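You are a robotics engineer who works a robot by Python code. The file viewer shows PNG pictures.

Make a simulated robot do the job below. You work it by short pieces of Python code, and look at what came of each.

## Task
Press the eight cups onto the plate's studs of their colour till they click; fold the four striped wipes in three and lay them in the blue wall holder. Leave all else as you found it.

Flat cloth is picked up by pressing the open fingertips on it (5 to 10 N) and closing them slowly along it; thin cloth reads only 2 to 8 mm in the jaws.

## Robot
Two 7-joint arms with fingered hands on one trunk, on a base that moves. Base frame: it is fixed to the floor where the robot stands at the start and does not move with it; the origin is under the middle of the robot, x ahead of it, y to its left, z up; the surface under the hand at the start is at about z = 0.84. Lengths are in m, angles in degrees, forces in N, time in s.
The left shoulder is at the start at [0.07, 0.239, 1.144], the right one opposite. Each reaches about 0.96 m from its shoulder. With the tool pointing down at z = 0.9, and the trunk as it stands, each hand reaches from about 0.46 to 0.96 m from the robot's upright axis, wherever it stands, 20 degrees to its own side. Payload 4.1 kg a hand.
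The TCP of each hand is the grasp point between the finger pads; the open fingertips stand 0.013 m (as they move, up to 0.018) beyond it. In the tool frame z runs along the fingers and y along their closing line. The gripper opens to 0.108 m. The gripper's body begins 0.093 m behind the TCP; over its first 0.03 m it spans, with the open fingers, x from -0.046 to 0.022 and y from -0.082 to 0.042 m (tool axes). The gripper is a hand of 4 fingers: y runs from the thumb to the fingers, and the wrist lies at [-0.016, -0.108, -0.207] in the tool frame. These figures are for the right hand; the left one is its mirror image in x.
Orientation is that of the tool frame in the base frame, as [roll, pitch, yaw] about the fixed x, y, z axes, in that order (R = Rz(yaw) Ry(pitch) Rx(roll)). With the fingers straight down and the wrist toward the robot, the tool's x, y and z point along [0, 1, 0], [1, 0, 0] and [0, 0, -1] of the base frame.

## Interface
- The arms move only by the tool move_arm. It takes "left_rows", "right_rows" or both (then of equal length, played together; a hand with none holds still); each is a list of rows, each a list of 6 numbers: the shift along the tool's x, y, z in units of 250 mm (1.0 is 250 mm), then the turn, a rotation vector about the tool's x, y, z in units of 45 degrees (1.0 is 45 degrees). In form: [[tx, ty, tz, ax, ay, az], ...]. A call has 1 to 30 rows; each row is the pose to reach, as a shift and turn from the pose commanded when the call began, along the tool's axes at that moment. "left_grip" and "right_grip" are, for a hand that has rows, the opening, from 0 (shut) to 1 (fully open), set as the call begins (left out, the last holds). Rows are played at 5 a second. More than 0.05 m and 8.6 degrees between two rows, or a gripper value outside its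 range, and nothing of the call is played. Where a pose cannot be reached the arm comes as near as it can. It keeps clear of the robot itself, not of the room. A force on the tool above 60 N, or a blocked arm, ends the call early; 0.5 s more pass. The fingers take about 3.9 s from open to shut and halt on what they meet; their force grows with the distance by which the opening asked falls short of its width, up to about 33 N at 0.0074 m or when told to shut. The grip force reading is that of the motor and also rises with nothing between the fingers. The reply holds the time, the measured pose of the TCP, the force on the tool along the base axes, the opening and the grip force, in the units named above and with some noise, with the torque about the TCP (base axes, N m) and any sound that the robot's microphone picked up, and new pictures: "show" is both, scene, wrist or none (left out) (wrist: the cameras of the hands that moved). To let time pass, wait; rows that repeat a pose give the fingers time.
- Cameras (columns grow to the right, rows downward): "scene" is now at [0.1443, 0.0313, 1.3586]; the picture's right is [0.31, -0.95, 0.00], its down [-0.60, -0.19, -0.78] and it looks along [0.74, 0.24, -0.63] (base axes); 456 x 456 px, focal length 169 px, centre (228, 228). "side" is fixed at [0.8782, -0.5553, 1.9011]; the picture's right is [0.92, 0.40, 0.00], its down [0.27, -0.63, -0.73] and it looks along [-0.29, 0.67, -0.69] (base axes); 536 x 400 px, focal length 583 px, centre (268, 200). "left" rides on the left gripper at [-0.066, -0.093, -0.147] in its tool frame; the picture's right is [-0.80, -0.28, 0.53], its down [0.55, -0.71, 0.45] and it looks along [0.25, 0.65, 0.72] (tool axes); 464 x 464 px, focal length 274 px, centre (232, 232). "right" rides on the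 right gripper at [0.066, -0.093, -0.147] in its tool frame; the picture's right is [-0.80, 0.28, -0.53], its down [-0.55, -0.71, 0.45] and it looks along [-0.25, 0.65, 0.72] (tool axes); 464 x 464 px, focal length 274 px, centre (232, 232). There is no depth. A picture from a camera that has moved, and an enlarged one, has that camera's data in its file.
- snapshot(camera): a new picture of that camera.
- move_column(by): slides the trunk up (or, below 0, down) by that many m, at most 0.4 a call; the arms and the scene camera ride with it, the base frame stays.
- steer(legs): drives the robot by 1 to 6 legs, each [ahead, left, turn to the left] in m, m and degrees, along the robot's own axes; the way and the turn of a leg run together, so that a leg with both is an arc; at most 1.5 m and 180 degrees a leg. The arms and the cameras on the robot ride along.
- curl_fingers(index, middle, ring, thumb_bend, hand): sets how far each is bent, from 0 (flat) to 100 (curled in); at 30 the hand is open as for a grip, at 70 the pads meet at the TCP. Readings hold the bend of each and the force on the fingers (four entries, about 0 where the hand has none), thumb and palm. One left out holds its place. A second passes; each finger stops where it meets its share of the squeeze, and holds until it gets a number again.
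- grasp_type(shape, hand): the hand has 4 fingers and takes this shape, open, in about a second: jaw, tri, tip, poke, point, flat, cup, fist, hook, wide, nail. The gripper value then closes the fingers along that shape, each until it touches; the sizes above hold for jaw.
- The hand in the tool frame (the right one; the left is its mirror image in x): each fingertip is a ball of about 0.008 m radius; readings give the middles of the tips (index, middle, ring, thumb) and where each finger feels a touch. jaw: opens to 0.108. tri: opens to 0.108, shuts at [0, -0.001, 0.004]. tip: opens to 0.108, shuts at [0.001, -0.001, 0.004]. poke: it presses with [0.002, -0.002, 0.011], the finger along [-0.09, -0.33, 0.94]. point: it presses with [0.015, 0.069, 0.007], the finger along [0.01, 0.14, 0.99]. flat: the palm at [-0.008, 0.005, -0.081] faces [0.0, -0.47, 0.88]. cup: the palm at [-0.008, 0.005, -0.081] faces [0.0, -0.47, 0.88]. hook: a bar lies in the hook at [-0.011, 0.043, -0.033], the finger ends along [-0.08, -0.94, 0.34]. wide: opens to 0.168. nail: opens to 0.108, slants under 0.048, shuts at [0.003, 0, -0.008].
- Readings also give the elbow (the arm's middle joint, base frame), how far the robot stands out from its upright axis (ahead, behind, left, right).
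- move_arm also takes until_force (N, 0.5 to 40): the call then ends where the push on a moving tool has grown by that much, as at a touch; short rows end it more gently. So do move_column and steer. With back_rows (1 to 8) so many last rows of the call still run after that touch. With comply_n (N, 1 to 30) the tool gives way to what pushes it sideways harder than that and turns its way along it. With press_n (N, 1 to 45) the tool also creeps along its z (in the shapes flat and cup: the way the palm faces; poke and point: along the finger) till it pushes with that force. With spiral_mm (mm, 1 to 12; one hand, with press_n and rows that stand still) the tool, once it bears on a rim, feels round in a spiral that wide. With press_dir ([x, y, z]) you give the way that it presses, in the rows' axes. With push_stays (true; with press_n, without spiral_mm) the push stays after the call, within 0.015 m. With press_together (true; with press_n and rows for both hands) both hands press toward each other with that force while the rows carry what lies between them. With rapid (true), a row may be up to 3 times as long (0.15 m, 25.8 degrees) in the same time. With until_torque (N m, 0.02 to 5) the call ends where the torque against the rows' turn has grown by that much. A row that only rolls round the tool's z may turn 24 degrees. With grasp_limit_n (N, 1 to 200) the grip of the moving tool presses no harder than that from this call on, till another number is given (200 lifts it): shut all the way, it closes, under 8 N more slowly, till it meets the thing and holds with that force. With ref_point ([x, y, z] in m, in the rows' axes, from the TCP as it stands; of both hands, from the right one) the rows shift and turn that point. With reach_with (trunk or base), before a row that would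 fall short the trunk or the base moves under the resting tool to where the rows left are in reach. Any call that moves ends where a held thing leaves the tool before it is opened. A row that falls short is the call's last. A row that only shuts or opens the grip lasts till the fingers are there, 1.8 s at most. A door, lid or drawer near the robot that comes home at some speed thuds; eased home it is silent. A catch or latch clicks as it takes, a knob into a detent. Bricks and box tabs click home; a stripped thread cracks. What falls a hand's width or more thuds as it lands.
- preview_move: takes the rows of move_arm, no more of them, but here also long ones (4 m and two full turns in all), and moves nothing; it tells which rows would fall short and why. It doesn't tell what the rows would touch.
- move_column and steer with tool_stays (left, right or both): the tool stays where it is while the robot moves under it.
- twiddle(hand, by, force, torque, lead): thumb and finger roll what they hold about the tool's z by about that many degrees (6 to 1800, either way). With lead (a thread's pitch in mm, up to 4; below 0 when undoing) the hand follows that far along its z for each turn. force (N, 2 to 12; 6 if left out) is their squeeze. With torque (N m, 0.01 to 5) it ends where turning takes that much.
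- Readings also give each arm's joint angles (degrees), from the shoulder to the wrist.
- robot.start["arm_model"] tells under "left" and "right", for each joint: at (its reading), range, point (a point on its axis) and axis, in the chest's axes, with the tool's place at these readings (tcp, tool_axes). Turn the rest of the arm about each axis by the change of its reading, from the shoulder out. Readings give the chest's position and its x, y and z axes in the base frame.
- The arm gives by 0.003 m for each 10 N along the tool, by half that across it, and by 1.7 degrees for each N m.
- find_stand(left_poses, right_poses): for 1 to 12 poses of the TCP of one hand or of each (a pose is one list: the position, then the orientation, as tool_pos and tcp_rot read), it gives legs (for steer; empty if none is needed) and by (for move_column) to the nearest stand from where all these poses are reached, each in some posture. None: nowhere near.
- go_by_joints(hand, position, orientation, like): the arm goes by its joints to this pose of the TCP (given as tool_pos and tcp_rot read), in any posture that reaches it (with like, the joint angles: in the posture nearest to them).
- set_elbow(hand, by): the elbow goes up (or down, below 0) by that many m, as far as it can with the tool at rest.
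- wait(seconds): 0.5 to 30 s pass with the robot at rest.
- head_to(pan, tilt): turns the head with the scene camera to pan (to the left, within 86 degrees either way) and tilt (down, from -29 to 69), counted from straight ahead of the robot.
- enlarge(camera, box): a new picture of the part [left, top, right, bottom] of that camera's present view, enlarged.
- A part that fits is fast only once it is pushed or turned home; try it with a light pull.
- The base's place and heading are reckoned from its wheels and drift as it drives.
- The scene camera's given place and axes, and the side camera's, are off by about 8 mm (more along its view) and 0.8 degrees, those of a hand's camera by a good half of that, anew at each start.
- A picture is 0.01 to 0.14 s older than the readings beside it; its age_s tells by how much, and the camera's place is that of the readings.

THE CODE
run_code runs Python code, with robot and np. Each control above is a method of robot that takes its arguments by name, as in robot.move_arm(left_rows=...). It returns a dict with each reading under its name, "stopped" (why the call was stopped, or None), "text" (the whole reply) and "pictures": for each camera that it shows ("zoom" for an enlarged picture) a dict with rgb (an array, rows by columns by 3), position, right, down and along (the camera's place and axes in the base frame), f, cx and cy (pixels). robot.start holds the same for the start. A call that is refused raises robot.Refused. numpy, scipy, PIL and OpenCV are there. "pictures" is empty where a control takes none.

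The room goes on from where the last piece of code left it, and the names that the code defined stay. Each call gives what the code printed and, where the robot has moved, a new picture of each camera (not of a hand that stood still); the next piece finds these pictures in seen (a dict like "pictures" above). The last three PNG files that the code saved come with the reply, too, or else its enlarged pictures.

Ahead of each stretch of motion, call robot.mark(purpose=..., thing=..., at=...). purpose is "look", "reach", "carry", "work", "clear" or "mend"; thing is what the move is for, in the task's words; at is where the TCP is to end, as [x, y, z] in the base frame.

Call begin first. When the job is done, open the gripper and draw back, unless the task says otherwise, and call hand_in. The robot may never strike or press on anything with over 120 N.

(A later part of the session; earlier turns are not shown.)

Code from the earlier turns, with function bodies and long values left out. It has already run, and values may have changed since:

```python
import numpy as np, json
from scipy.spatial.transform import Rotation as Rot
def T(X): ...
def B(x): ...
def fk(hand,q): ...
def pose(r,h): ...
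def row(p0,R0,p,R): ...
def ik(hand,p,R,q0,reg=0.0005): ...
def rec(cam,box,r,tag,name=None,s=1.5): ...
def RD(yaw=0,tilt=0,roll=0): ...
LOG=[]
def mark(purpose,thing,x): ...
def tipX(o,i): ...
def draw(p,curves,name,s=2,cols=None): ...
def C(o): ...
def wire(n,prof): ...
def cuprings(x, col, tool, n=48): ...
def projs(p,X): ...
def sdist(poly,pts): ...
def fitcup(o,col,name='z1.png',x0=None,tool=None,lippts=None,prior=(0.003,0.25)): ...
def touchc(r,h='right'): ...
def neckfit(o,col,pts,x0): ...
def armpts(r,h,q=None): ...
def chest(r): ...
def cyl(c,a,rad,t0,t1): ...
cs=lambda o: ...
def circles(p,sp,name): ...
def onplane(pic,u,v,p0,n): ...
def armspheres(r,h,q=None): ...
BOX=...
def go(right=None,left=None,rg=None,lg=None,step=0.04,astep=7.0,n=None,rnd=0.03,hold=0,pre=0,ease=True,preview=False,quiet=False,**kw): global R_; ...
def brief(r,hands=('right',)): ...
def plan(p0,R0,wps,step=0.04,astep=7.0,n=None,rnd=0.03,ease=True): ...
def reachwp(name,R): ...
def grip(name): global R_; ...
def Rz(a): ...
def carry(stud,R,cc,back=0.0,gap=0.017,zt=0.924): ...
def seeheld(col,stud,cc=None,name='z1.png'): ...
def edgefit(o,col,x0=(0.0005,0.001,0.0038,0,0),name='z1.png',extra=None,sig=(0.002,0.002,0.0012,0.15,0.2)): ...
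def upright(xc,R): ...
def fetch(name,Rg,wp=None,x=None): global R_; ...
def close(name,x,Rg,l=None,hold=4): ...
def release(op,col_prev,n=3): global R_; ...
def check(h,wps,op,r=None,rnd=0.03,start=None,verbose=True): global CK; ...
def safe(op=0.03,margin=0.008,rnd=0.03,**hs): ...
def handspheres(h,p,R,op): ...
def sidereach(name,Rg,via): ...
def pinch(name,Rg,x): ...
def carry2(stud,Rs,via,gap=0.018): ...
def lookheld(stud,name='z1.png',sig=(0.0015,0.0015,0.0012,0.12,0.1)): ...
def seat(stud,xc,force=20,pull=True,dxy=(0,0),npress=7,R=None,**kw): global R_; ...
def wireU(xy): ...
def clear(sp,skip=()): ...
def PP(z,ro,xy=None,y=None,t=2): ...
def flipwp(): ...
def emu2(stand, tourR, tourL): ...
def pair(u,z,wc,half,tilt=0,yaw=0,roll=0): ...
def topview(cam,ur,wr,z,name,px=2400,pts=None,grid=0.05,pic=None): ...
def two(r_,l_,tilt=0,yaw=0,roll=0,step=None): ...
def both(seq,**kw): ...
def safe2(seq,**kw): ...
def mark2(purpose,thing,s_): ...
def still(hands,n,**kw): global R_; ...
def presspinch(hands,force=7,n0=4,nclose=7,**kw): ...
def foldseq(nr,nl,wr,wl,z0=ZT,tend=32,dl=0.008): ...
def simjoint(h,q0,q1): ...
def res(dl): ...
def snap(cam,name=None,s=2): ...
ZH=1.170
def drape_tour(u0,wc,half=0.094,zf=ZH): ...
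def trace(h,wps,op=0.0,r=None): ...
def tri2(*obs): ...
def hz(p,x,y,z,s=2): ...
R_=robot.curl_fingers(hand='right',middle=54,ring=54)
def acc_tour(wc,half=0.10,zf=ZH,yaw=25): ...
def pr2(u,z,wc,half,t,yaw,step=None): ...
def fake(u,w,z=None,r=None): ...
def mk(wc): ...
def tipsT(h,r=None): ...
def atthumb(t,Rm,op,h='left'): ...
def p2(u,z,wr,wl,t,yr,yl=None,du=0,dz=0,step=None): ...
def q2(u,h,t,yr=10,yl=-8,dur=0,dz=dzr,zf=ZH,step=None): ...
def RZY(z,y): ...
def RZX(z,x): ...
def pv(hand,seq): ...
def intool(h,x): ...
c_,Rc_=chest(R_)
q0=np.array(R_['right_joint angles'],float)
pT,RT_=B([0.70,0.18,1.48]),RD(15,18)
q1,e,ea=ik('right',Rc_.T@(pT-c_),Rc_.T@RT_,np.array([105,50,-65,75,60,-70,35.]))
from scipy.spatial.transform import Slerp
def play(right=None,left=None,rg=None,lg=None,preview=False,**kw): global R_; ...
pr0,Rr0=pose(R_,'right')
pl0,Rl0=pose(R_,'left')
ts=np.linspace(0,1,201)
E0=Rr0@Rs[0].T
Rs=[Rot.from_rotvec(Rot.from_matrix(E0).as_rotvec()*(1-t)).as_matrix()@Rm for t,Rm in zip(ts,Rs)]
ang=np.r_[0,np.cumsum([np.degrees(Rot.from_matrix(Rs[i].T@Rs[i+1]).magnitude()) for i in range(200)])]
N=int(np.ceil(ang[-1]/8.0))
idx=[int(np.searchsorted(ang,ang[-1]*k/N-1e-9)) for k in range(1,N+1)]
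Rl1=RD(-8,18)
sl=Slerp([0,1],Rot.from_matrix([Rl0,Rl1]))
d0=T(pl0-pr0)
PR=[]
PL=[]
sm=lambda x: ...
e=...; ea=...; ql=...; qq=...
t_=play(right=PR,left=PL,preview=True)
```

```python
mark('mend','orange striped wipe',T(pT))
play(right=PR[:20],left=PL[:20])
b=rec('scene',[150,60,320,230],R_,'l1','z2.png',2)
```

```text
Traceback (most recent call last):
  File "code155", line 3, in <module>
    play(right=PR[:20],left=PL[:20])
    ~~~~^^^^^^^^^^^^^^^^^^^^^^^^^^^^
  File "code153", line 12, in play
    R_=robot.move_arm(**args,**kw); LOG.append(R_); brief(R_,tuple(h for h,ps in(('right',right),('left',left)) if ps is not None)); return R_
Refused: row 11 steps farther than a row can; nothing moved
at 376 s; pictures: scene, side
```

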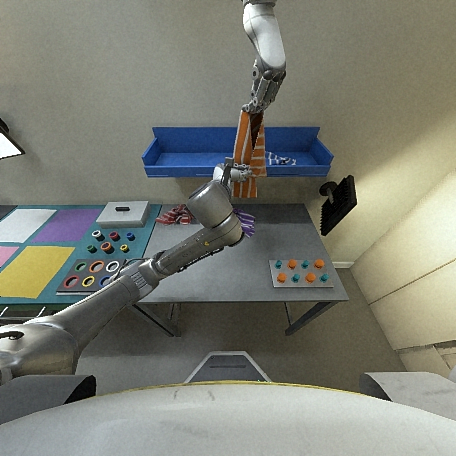

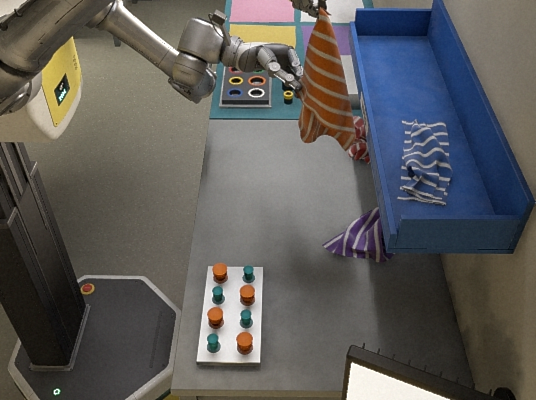

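```python
N=36; slR=Slerp(ang,Rot.from_matrix(Rs)); PR=[];PL=[]
for k in range(N):
    f=(k+1)/N; p=pr0+(pT-pr0)*sm(f); PR.append((p,slR(min(ang[-1],ang[-1]*f)).as_matrix()))
    g=sm((f-0.35)/0.65); th=np.radians(95)*g; rad=np.linalg.norm(d0)+(0.192-np.linalg.norm(d0))*g
    d=np.array([d0[0]*(1-g),rad*np.sin(th),-np.sqrt(rad**2-(d0[0]*(1-g))**2)*np.cos(th)]); PL.append((p+B(d),sl(g).as_matrix()))
if 'every row' in play(right=PR[:23],left=PL[:23],preview=True):
    mark('mend','orange striped wipe',T(pT))
    play(right=PR[:23],left=PL[:23])
    b=rec('scene',[150,60,320,230],R_,'l1','z2.png',2)
```

```text
t=381.1 stopped=None
 right: T=[0.6928 0.1713 1.4647] y=[-0.201  0.827  0.525] z=[ 0.876  0.392 -0.282] F=[ 3.2 -3.6  0.7] open=0.0 gf=15.6 ff=[0.1, 0.1, 0.0, 0.1, 0.1, 0.0] q=[ 72.  64. -55. 119.  16. -17.  24.]
 left: T=[0.6755 0.2864 1.3272] y=[0.905 0.372 0.206] z=[ 0.408 -0.625 -0.666] F=[ 0.   2.2 -1.2] open=0.0 gf=15.0 ff=[0.0, 0.0, 0.1, 0.0, 0.0, 0.0] q=[ 54.  39. -32. 131.  25. -90. 103.]
at 382 s; pictures: scene, right, left, side, z2.png
```

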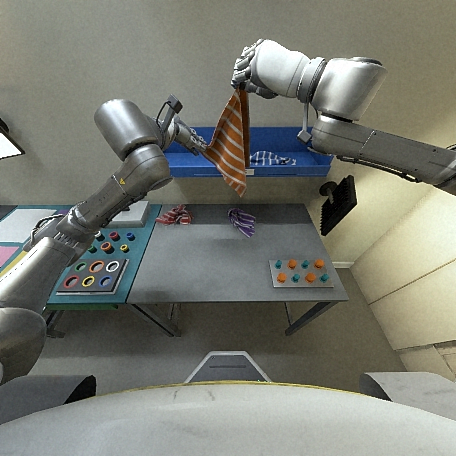

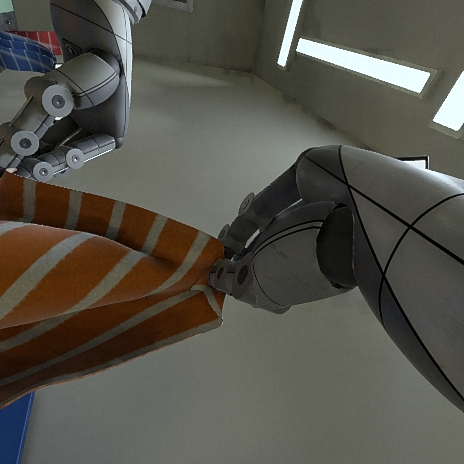

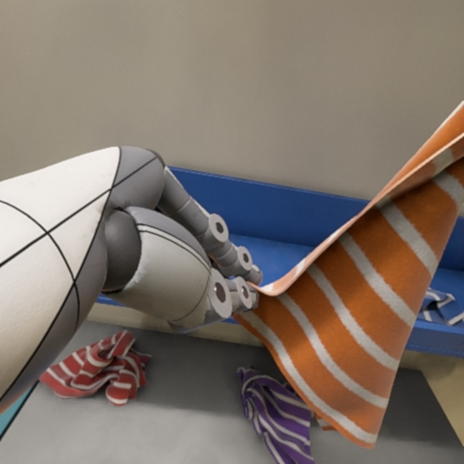

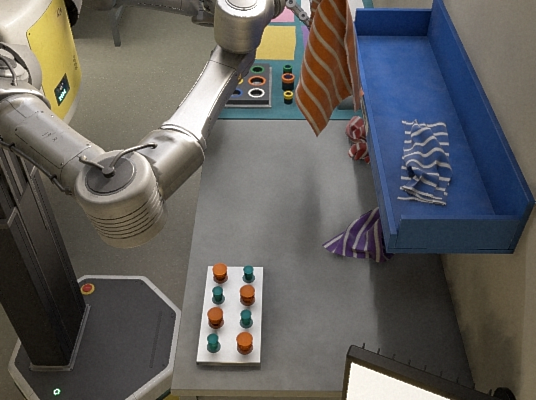

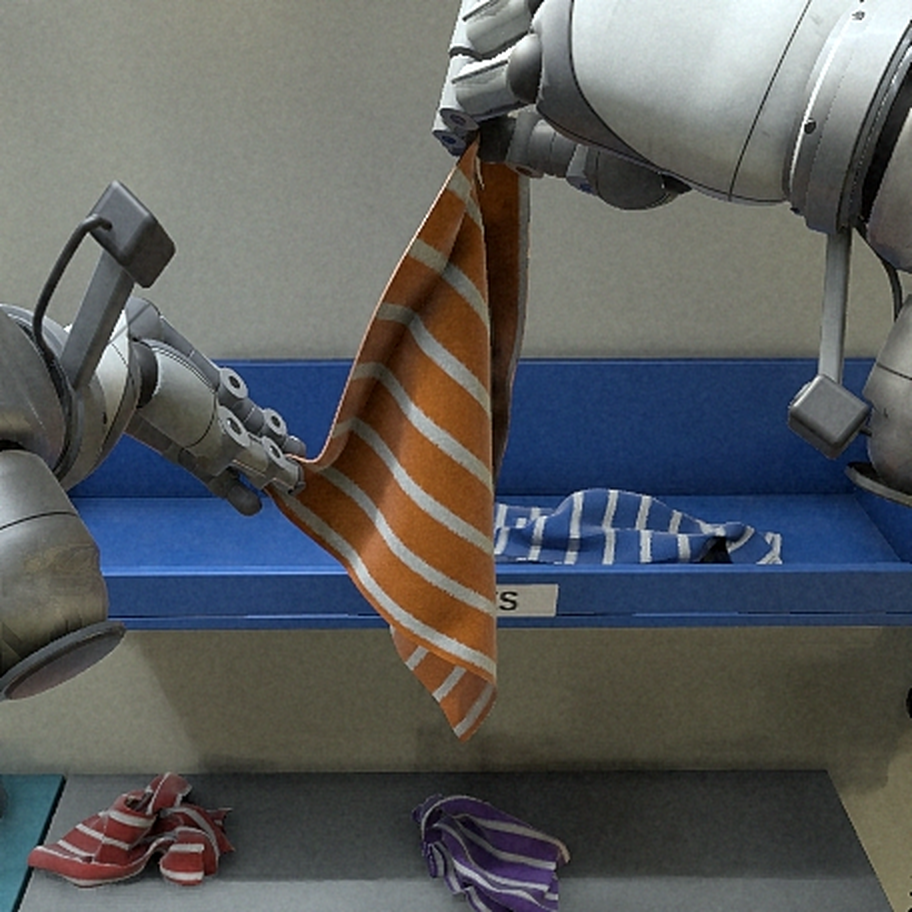

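```python
PRb=PR[23:]+[PR[-1]]; PLb=PL[23:]+[(PL[-1][0]+B([0,0.004,0]),PL[-1][1])]
if 'every row' in play(right=PRb,left=PLb,preview=True):
    mark('mend','orange striped wipe',T(pT))
    play(right=PRb,left=PLb)
    b=rec('scene',[130,30,300,200],R_,'l1','z2.png',2); a=rec('side',[230,0,400,127],R_,'l1','z1.png',2)
```

```text
t=388.4 stopped=None
 right: T=[0.7002 0.1799 1.48  ] y=[0.918 0.243 0.314] z=[ 0.304  0.079 -0.949] F=[ 0.2 -1.3  0. ] open=0.0 gf=15.0 ff=[0.0, 0.0, 0.1, 0.0, 0.1, 0.0] q=[ 96.  47. -51. 108.  61. -89.  64.]
 left: T=[0.6995 0.3745 1.4966] y=[ 0.942 -0.132  0.309] z=[ 0.306 -0.043 -0.951] F=[-1.2  1.  -0.5] open=0.0 gf=14.8 ff=[0.0, 0.1, 0.1, 0.0, 0.0, 0.0] q=[ 86.  53. -34. 110.  60. -99.  55.]
at 388 s; pictures: scene, right, left, side, z2.png, z1.png
```

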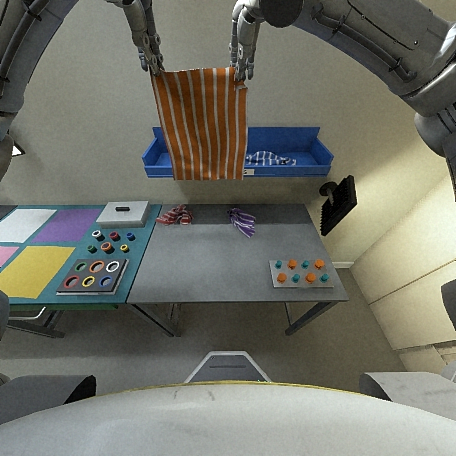

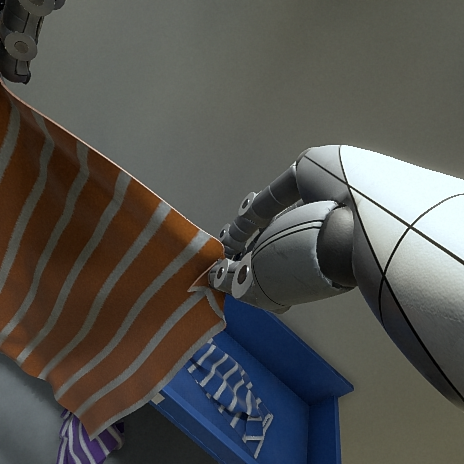

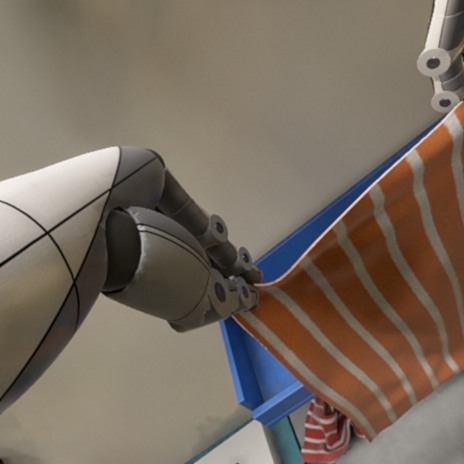

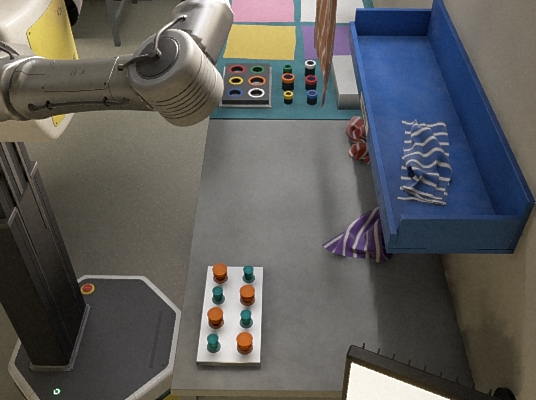

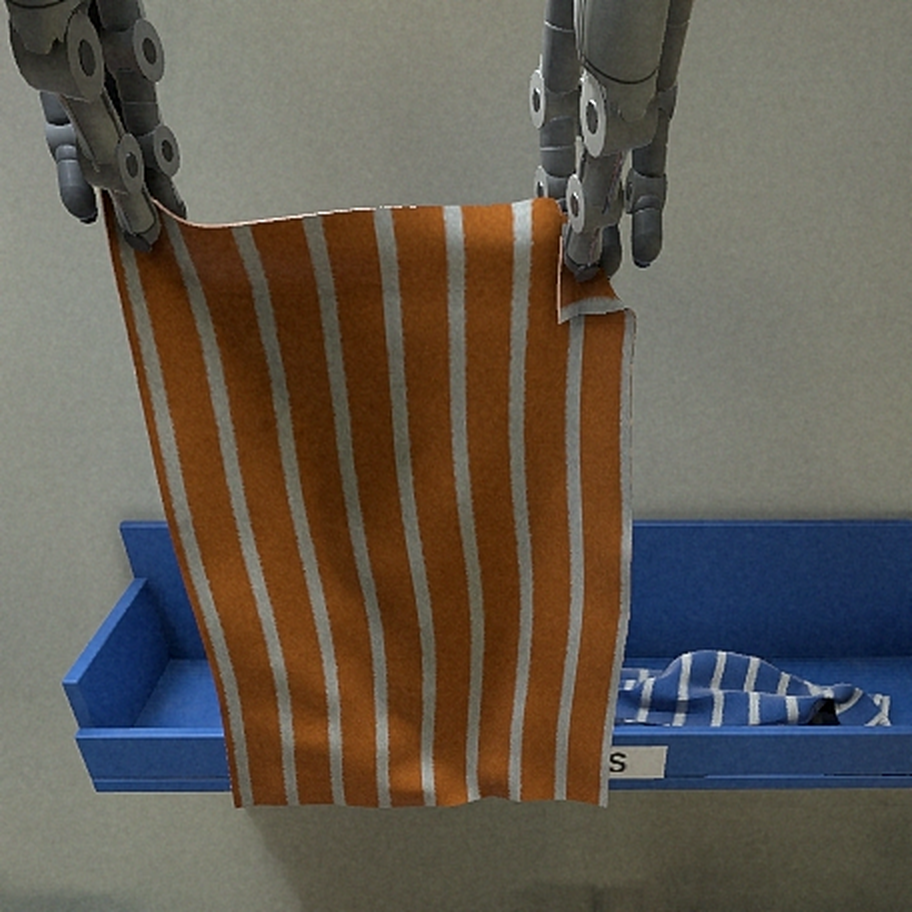

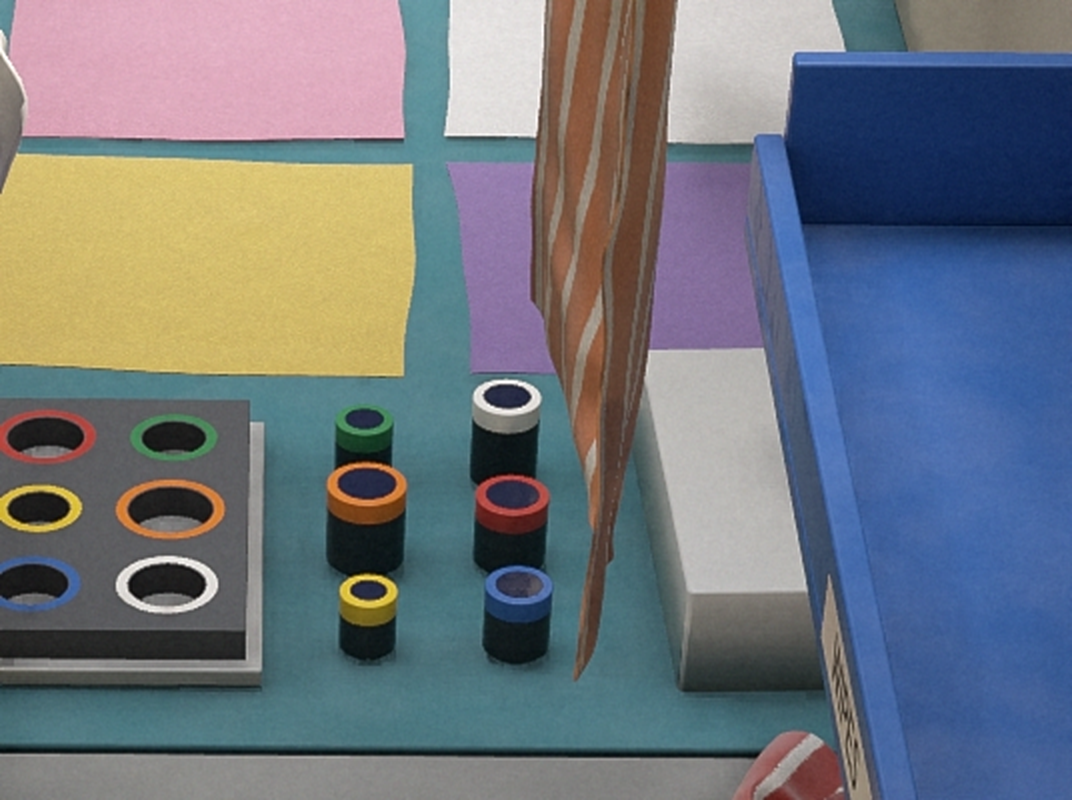

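```python
RB_,e=tri2((a,577,681,2),(b,606,806,2)); LB_,e2=tri2((a,531,300,2),(b,234,807,2)); print(RB_,e,LB_,e2)
print('L right',1.48-RB_[2],'L left',1.4966-LB_[2])
wr=0.245; wl=wr+0.198; dzr=0.016
def q2(u,h,t,yr=15,yl=-5,dur=0,dz=None,zf=ZH,step=None,dw=0):
    dz=dzr if dz is None else dz
    a=(B([u+dur,wr+dw,zf+h-dz]),RD(yr,t)); b=(B([u,wl+dw,zf+h]),RD(yl,t))
    return (a+(step,),b+(step,)) if step else (a,b)
seq=[q2(0.745,0.352,22,dw=-0.045),q2(0.83,0.352,27,dw=-0.015),q2(0.952,0.312,36,step=0.025)]
if safe2(seq,op=0.0,rnd=0.04):
    mark2('carry','orange striped wipe',seq[-1])
    both(seq,step=0.03,rnd=0.04)
    a=rec('side',[330,0,536,154],R_,'l1','z1.png',2); b=rec('scene',[140,50,270,180],R_,'l1','z2.png',2)
```

```text
[0.692 0.155 1.206] [0.0003, 0.0003] [0.686 0.4   1.21 ] [0.0004, 0.0004]
L right 0.274 L left 0.28659999999999997
right arm (0.187, 'wall', [0.952, 0.245, 1.466]) hand (0.0155, 'wall', [0.952, 0.245, 1.466]) ikerr 0.0 q [ 99.  22. -62.  50.  43. -46.  48.]
left arm (0.1967, 'wall', [0.952, 0.443, 1.482]) hand (0.02, 'wall', [0.952, 0.443, 1.482]) ikerr 0.0 q [ 86.  42. -42.  64.  40. -55.  35.]
t=392.1 stopped=None
 right: T=[0.9526 0.2451 1.4659] y=[0.785 0.213 0.582] z=[ 0.562  0.153 -0.813] F=[0.9 0.8 0.4] open=0.0 gf=14.8 ff=[0.1, 0.0, 0.1, 0.0, 0.0, 0.0] q=[ 98.  23. -59.  52.  42. -48.  47.]
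 left: T=[0.9521 0.4432 1.4832] y=[ 0.805 -0.071  0.589] z=[ 0.587 -0.045 -0.808] F=[-1.4  0.2  0.2] open=0.0 gf=15.0 ff=[0.1, 0.1, 0.0, 0.0, 0.0, 0.0] q=[ 86.  42. -42.  65.  39. -57.  36.]
at 393 s; pictures: scene, right, left, side, z1.png, z2.png
```

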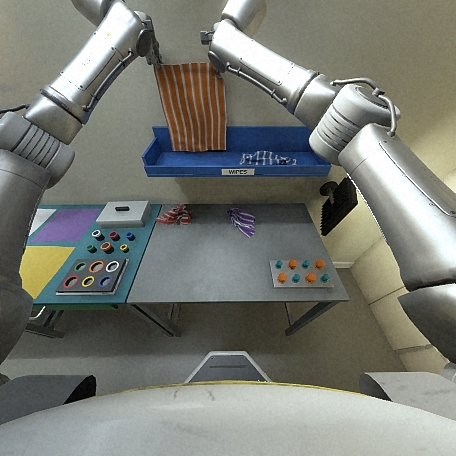

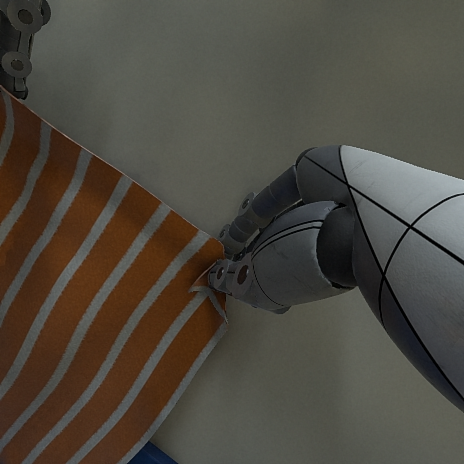

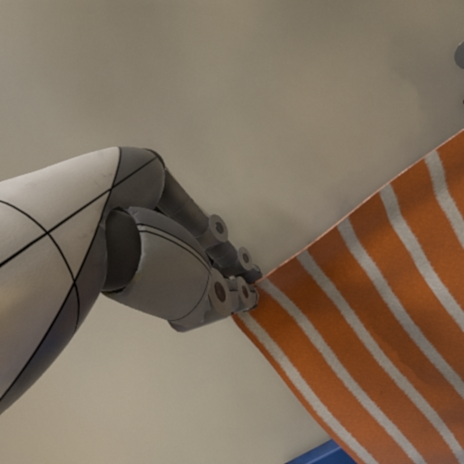

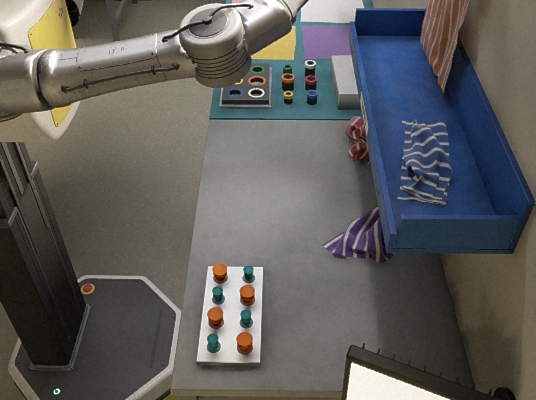

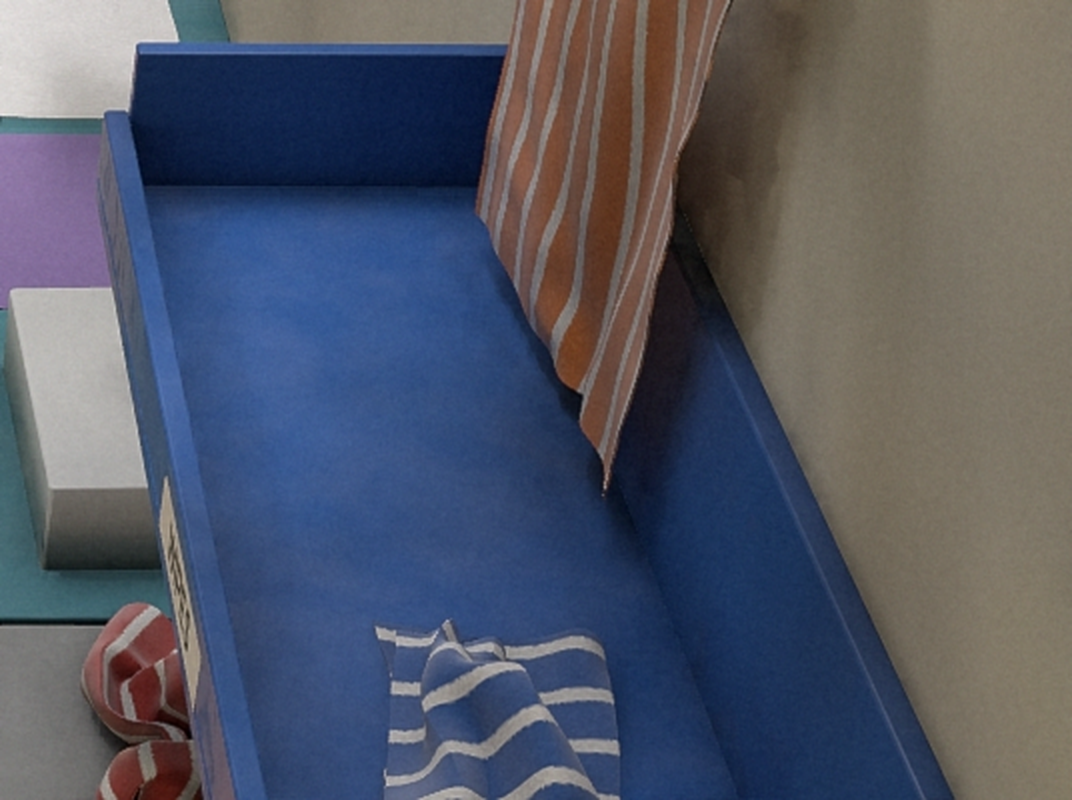

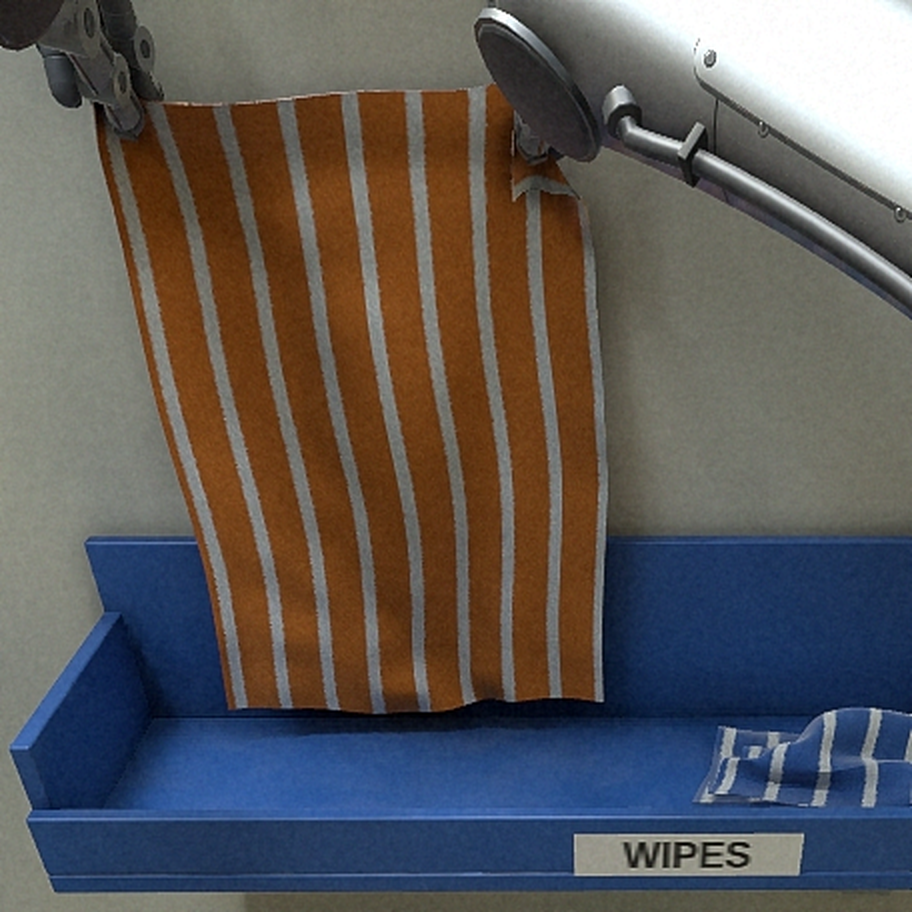

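```python
seq=[q2(0.944,0.294,35),q2(0.891,0.267,28),q2(0.826,0.190,20)]
if safe2(seq,op=0.0,rnd=0.015):
    mark2('work','orange striped wipe',seq[-1])
    both(seq,step=0.018,rnd=0.015)
    a=rec('side',[355,30,445,110],R_,'l1','z1.png',2); b=rec('scene',[140,70,270,200],R_,'l1','z2.png',2)
```

```text
right arm (0.1942, 'wall', [0.942, 0.245, 1.449]) hand (0.0246, 'wall', [0.942, 0.245, 1.449]) ikerr 0.0 q [ 87.  31. -59.  87.  43. -72.  60.]
left arm (0.2038, 'wall', [0.943, 0.443, 1.466]) hand (0.0288, 'wall', [0.943, 0.443, 1.466]) ikerr 0.0 q [ 71.  52. -39.  97.  45. -77.  46.]
t=395.6 stopped=None
 right: T=[0.8259 0.2454 1.3433] y=[0.908 0.241 0.344] z=[ 0.332  0.088 -0.939] F=[ 0.8 -0.3  0.2] open=0.0 gf=14.8 ff=[0.0, 0.0, 0.0, 0.0, 0.0, 0.1] q=[ 88.  32. -60.  88.  43. -72.  61.]
 left: T=[0.8254 0.4426 1.3594] y=[ 0.937 -0.079  0.34 ] z=[ 0.339 -0.034 -0.94 ] F=[-1.2  2.1  1.2] open=0.0 gf=14.7 ff=[0.0, 0.1, 0.1, 0.1, 0.1, 0.1] q=[ 71.  52. -39.  98.  45. -78.  47.]
at 396 s; pictures: scene, right, left, side, z1.png, z2.png
```

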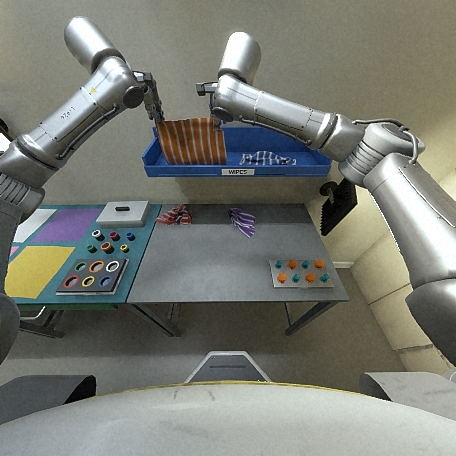

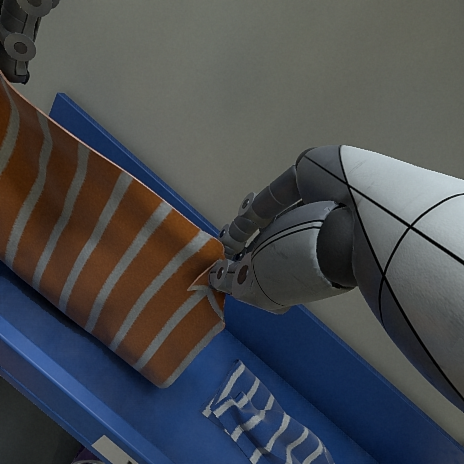

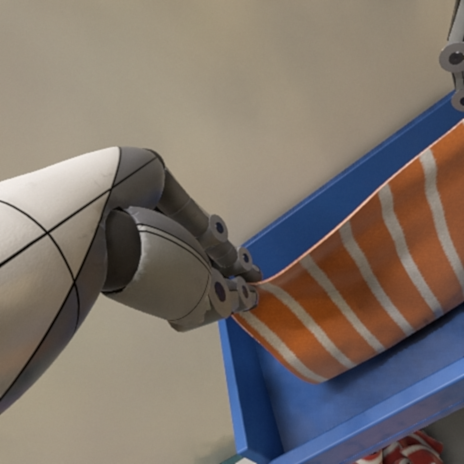

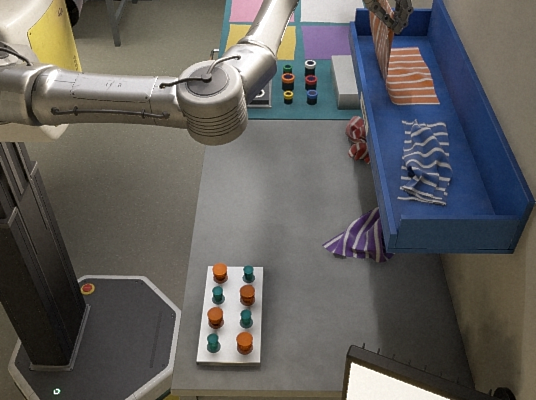

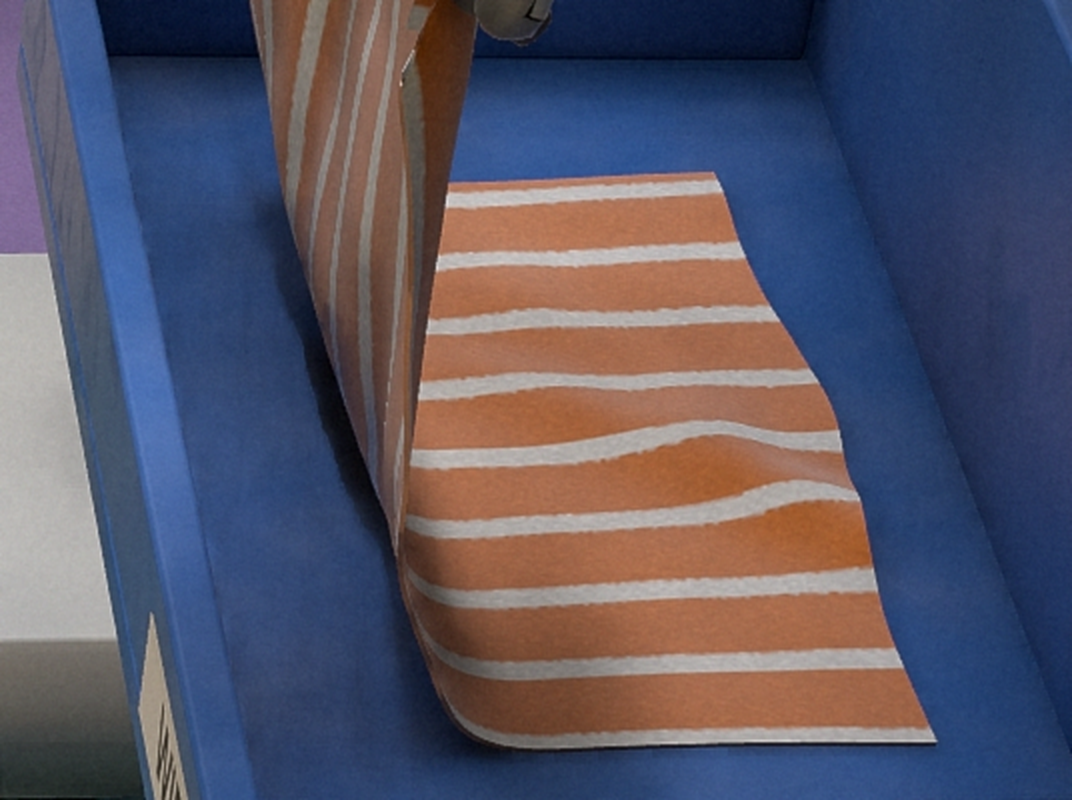

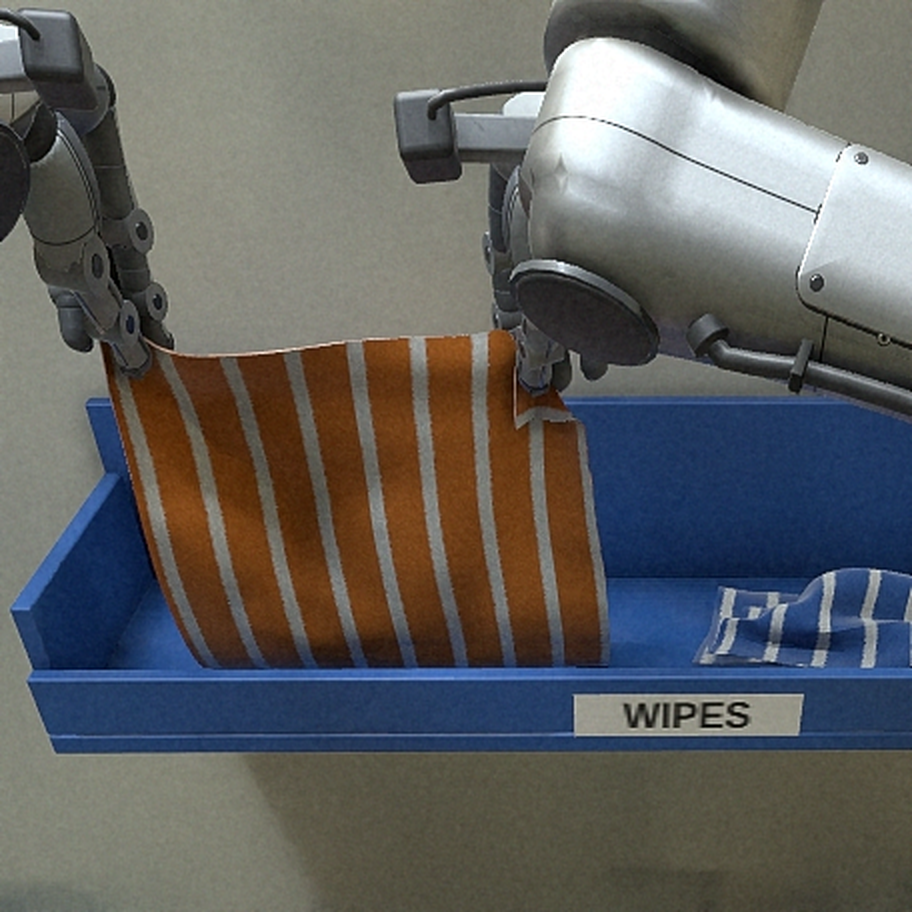

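```python
for x,y in [(937,742),(715,172),(510,748)]: print(hz(a,x,y,ZH+0.002))
seq=[q2(0.85,0.176,21),q2(0.953,0.086,32)]
if safe2(seq,op=0.0,rnd=0.015):
    mark2('work','orange striped wipe',seq[-1])
    both(seq,step=0.018,rnd=0.015)
    a=rec('side',[355,10,475,120],R_,'l1','z1.png',2); b=rec('scene',[140,90,260,210],R_,'l1','z2.png',2)
```

```text
[0.957 0.224 1.172]
[0.951 0.475 1.172]
[0.863 0.22  1.172]
right arm (0.0628, 'holder lip', [0.953, 0.245, 1.24]) hand (0.0059, 'holder back', [0.953, 0.245, 1.24]) ikerr 0.0 q [ 80.  20. -65.  57.  24. -41.  62.]
left arm (0.0871, 'holder lip', [0.953, 0.443, 1.256]) hand (0.0103, 'holder back', [0.953, 0.443, 1.256]) ikerr 0.0 q [ 66.  40. -44.  72.  26. -47.  45.]
NOT SAFE 0.0059 every row is in reach
at 396 s; pictures: scene, side
```

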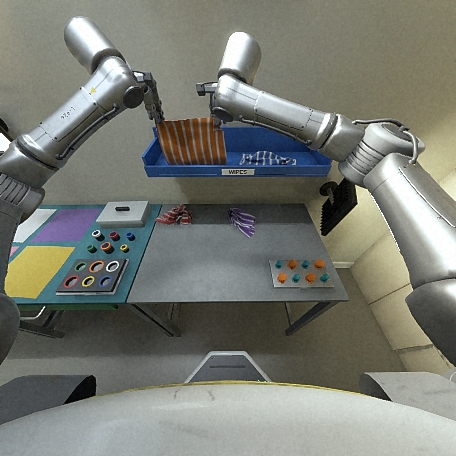

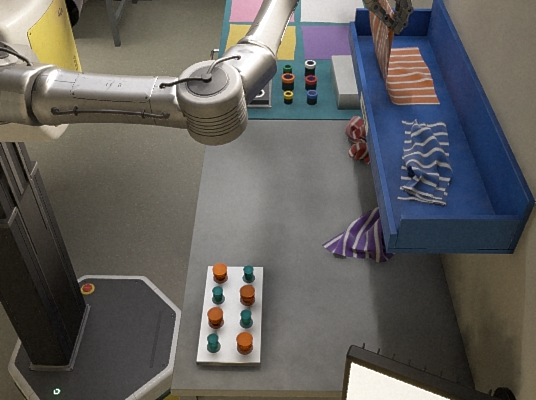

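```python
BOX['holder back']=([0.985,-0.201,1.16],[1.0,0.56,1.282])
seq=[q2(0.85,0.176,22,yr=12),q2(0.949,0.086,38,yr=5,yl=-3)]
if safe2(seq,op=0.0,rnd=0.015):
    mark2('work','orange striped wipe',seq[-1])
    both(seq,step=0.018,rnd=0.015)
    a=rec('side',[355,10,475,120],R_,'l1','z1.png',2); b=rec('scene',[140,90,260,210],R_,'l1','z2.png',2)
```

```text
right arm (0.0466, 'holder lip', [0.949, 0.245, 1.24]) hand (0.0138, 'holder back', [0.949, 0.245, 1.24]) ikerr 0.0 q [ 79.  19. -68.  58.   8. -49.  79.]
left arm (0.0675, 'holder lip', [0.949, 0.443, 1.256]) hand (0.0148, 'holder back', [0.949, 0.443, 1.256]) ikerr 0.0 q [ 61.  39. -42.  74.  14. -45.  53.]
t=398.9 stopped=None
 right: T=[0.9494 0.2462 1.2403] y=[0.783 0.066 0.618] z=[ 0.616  0.052 -0.786] F=[ 1.5 -1.1  0.7] open=0.0 gf=15.1 ff=[0.0, 0.1, 0.1, 0.0, 0.0, 0.0] q=[ 78.  19. -67.  60.   6. -50.  79.]
 left: T=[0.9492 0.4429 1.2561] y=[ 0.788 -0.048  0.614] z=[ 0.614 -0.029 -0.789] F=[-0.5  0.1 -0.2] open=0.0 gf=14.8 ff=[0.0, 0.0, 0.1, 0.0, 0.0, 0.0] q=[ 61.  39. -42.  76.  14. -45.  52.]
at 399 s; pictures: scene, right, left, side, z1.png, z2.png
```

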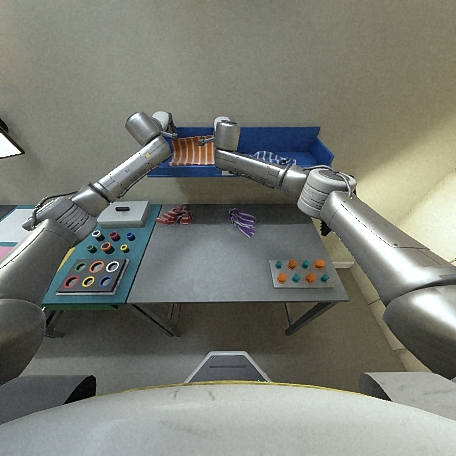

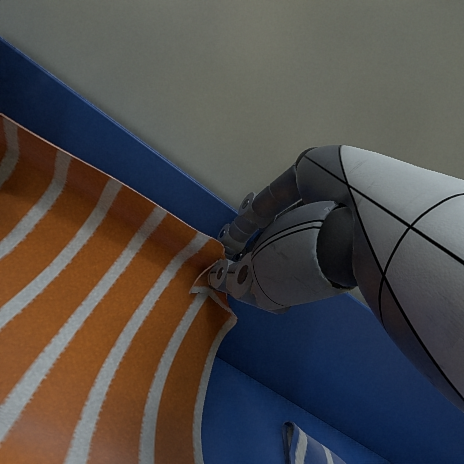

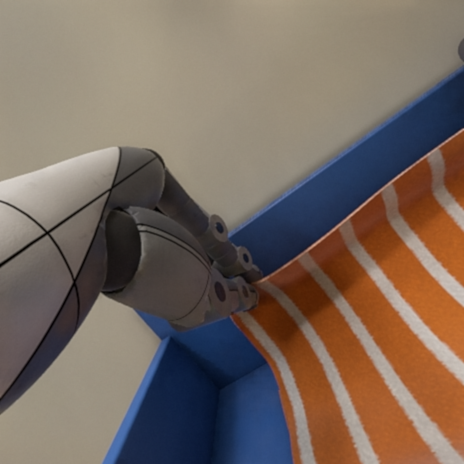

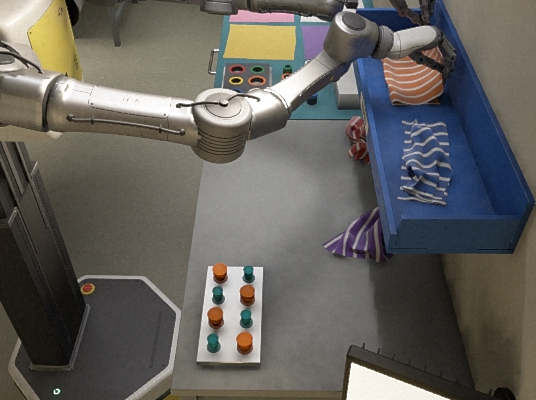

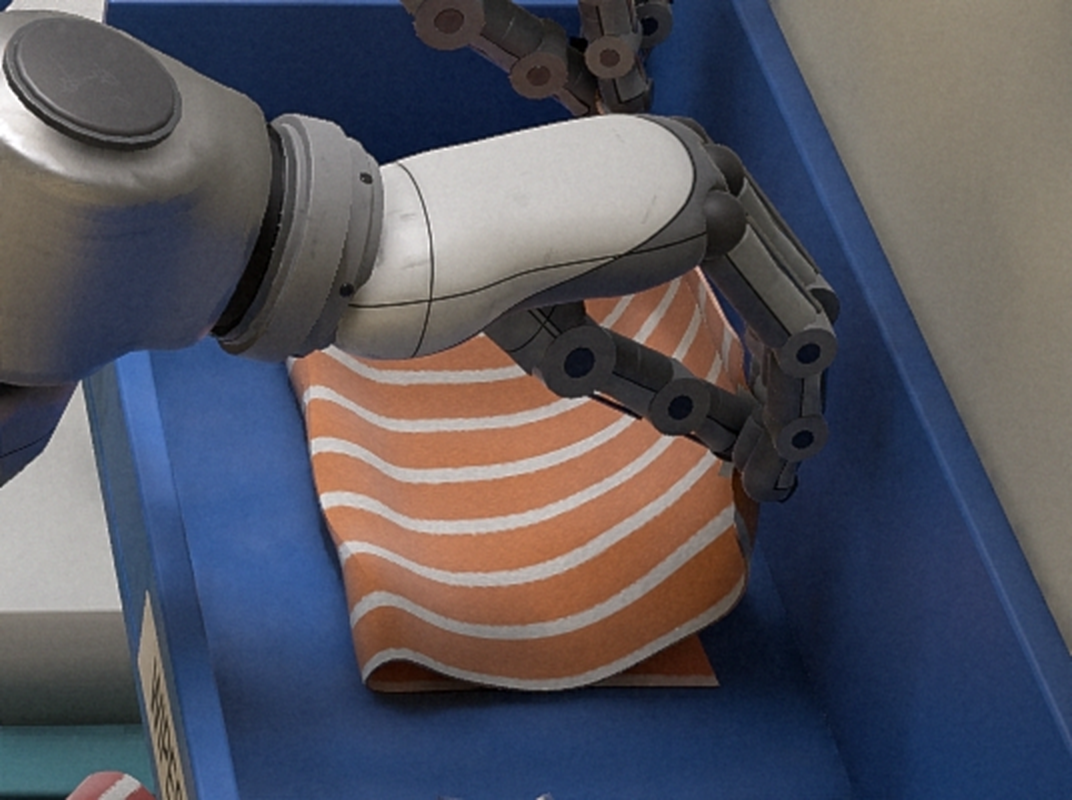

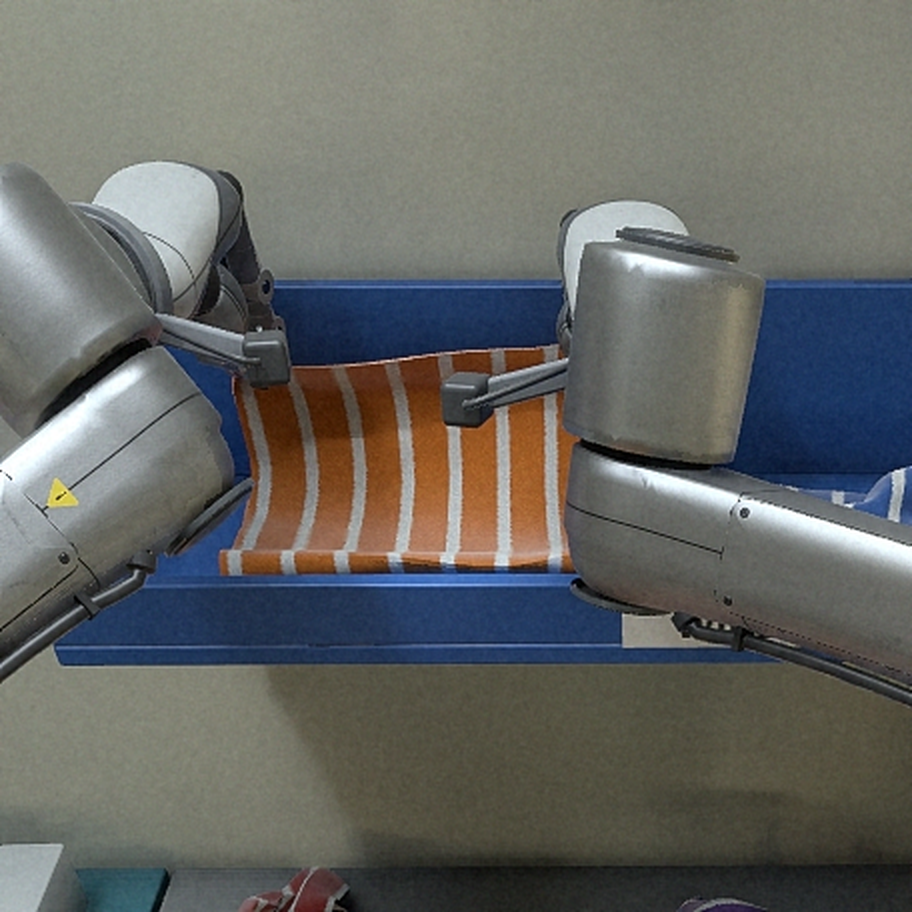

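```python
for x,y in [(368,685),(719,685),(540,690)]: print(hz(a,x,y,ZH+0.003))
seq=[q2(0.925,0.079,33,yr=8,yl=-3,dur=0.003,dz=0.015),q2(0.895,0.059,27,yr=14,yl=-3,dur=0.009,dz=0.011),q2(0.866,0.028,22,yr=22,yl=-3,dur=0.016,dz=0.0)]
if safe2(seq,op=0.0,rnd=0.015):
    mark2('work','orange striped wipe',seq[-1])
    both(seq,step=0.015,rnd=0.015)
    a=rec('side',[355,10,475,120],R_,'l1','z1.png',2)
```

```text
[0.851 0.221 1.173]
[0.956 0.223 1.173]
[0.902 0.219 1.173]
right arm (0.0627, 'holder lip', [0.934, 0.245, 1.235]) hand (0.0132, 'holder floor', [0.882, 0.245, 1.198]) ikerr 0.0 q [ 78.  28. -68.  75.  36. -48.  57.]
left arm (0.0825, 'holder lip', [0.933, 0.443, 1.251]) hand (0.0132, 'holder floor', [0.866, 0.443, 1.198]) ikerr 0.0 q [ 58.  45. -44.  91.  28. -62.  51.]
t=401.1 stopped=None
 right: T=[0.8815 0.2442 1.1986] y=[0.859 0.348 0.376] z=[ 0.347  0.147 -0.927] F=[1.1 0.8 1. ] open=0.0 gf=15.6 ff=[0.1, 0.0, 0.1, 0.0, 0.0, 0.1] q=[ 78.  29. -68.  77.  36. -48.  58.]
 left: T=[0.8655 0.4423 1.1983] y=[ 0.925 -0.044  0.378] z=[ 0.377 -0.026 -0.926] F=[-0.6 -1.9  1. ] open=0.0 gf=15.1 ff=[0.1, 0.0, 0.0, 0.0, 0.0, 0.0] q=[ 57.  46. -44.  92.  28. -63.  52.]
at 401 s; pictures: scene, right, left, side, z1.png
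```

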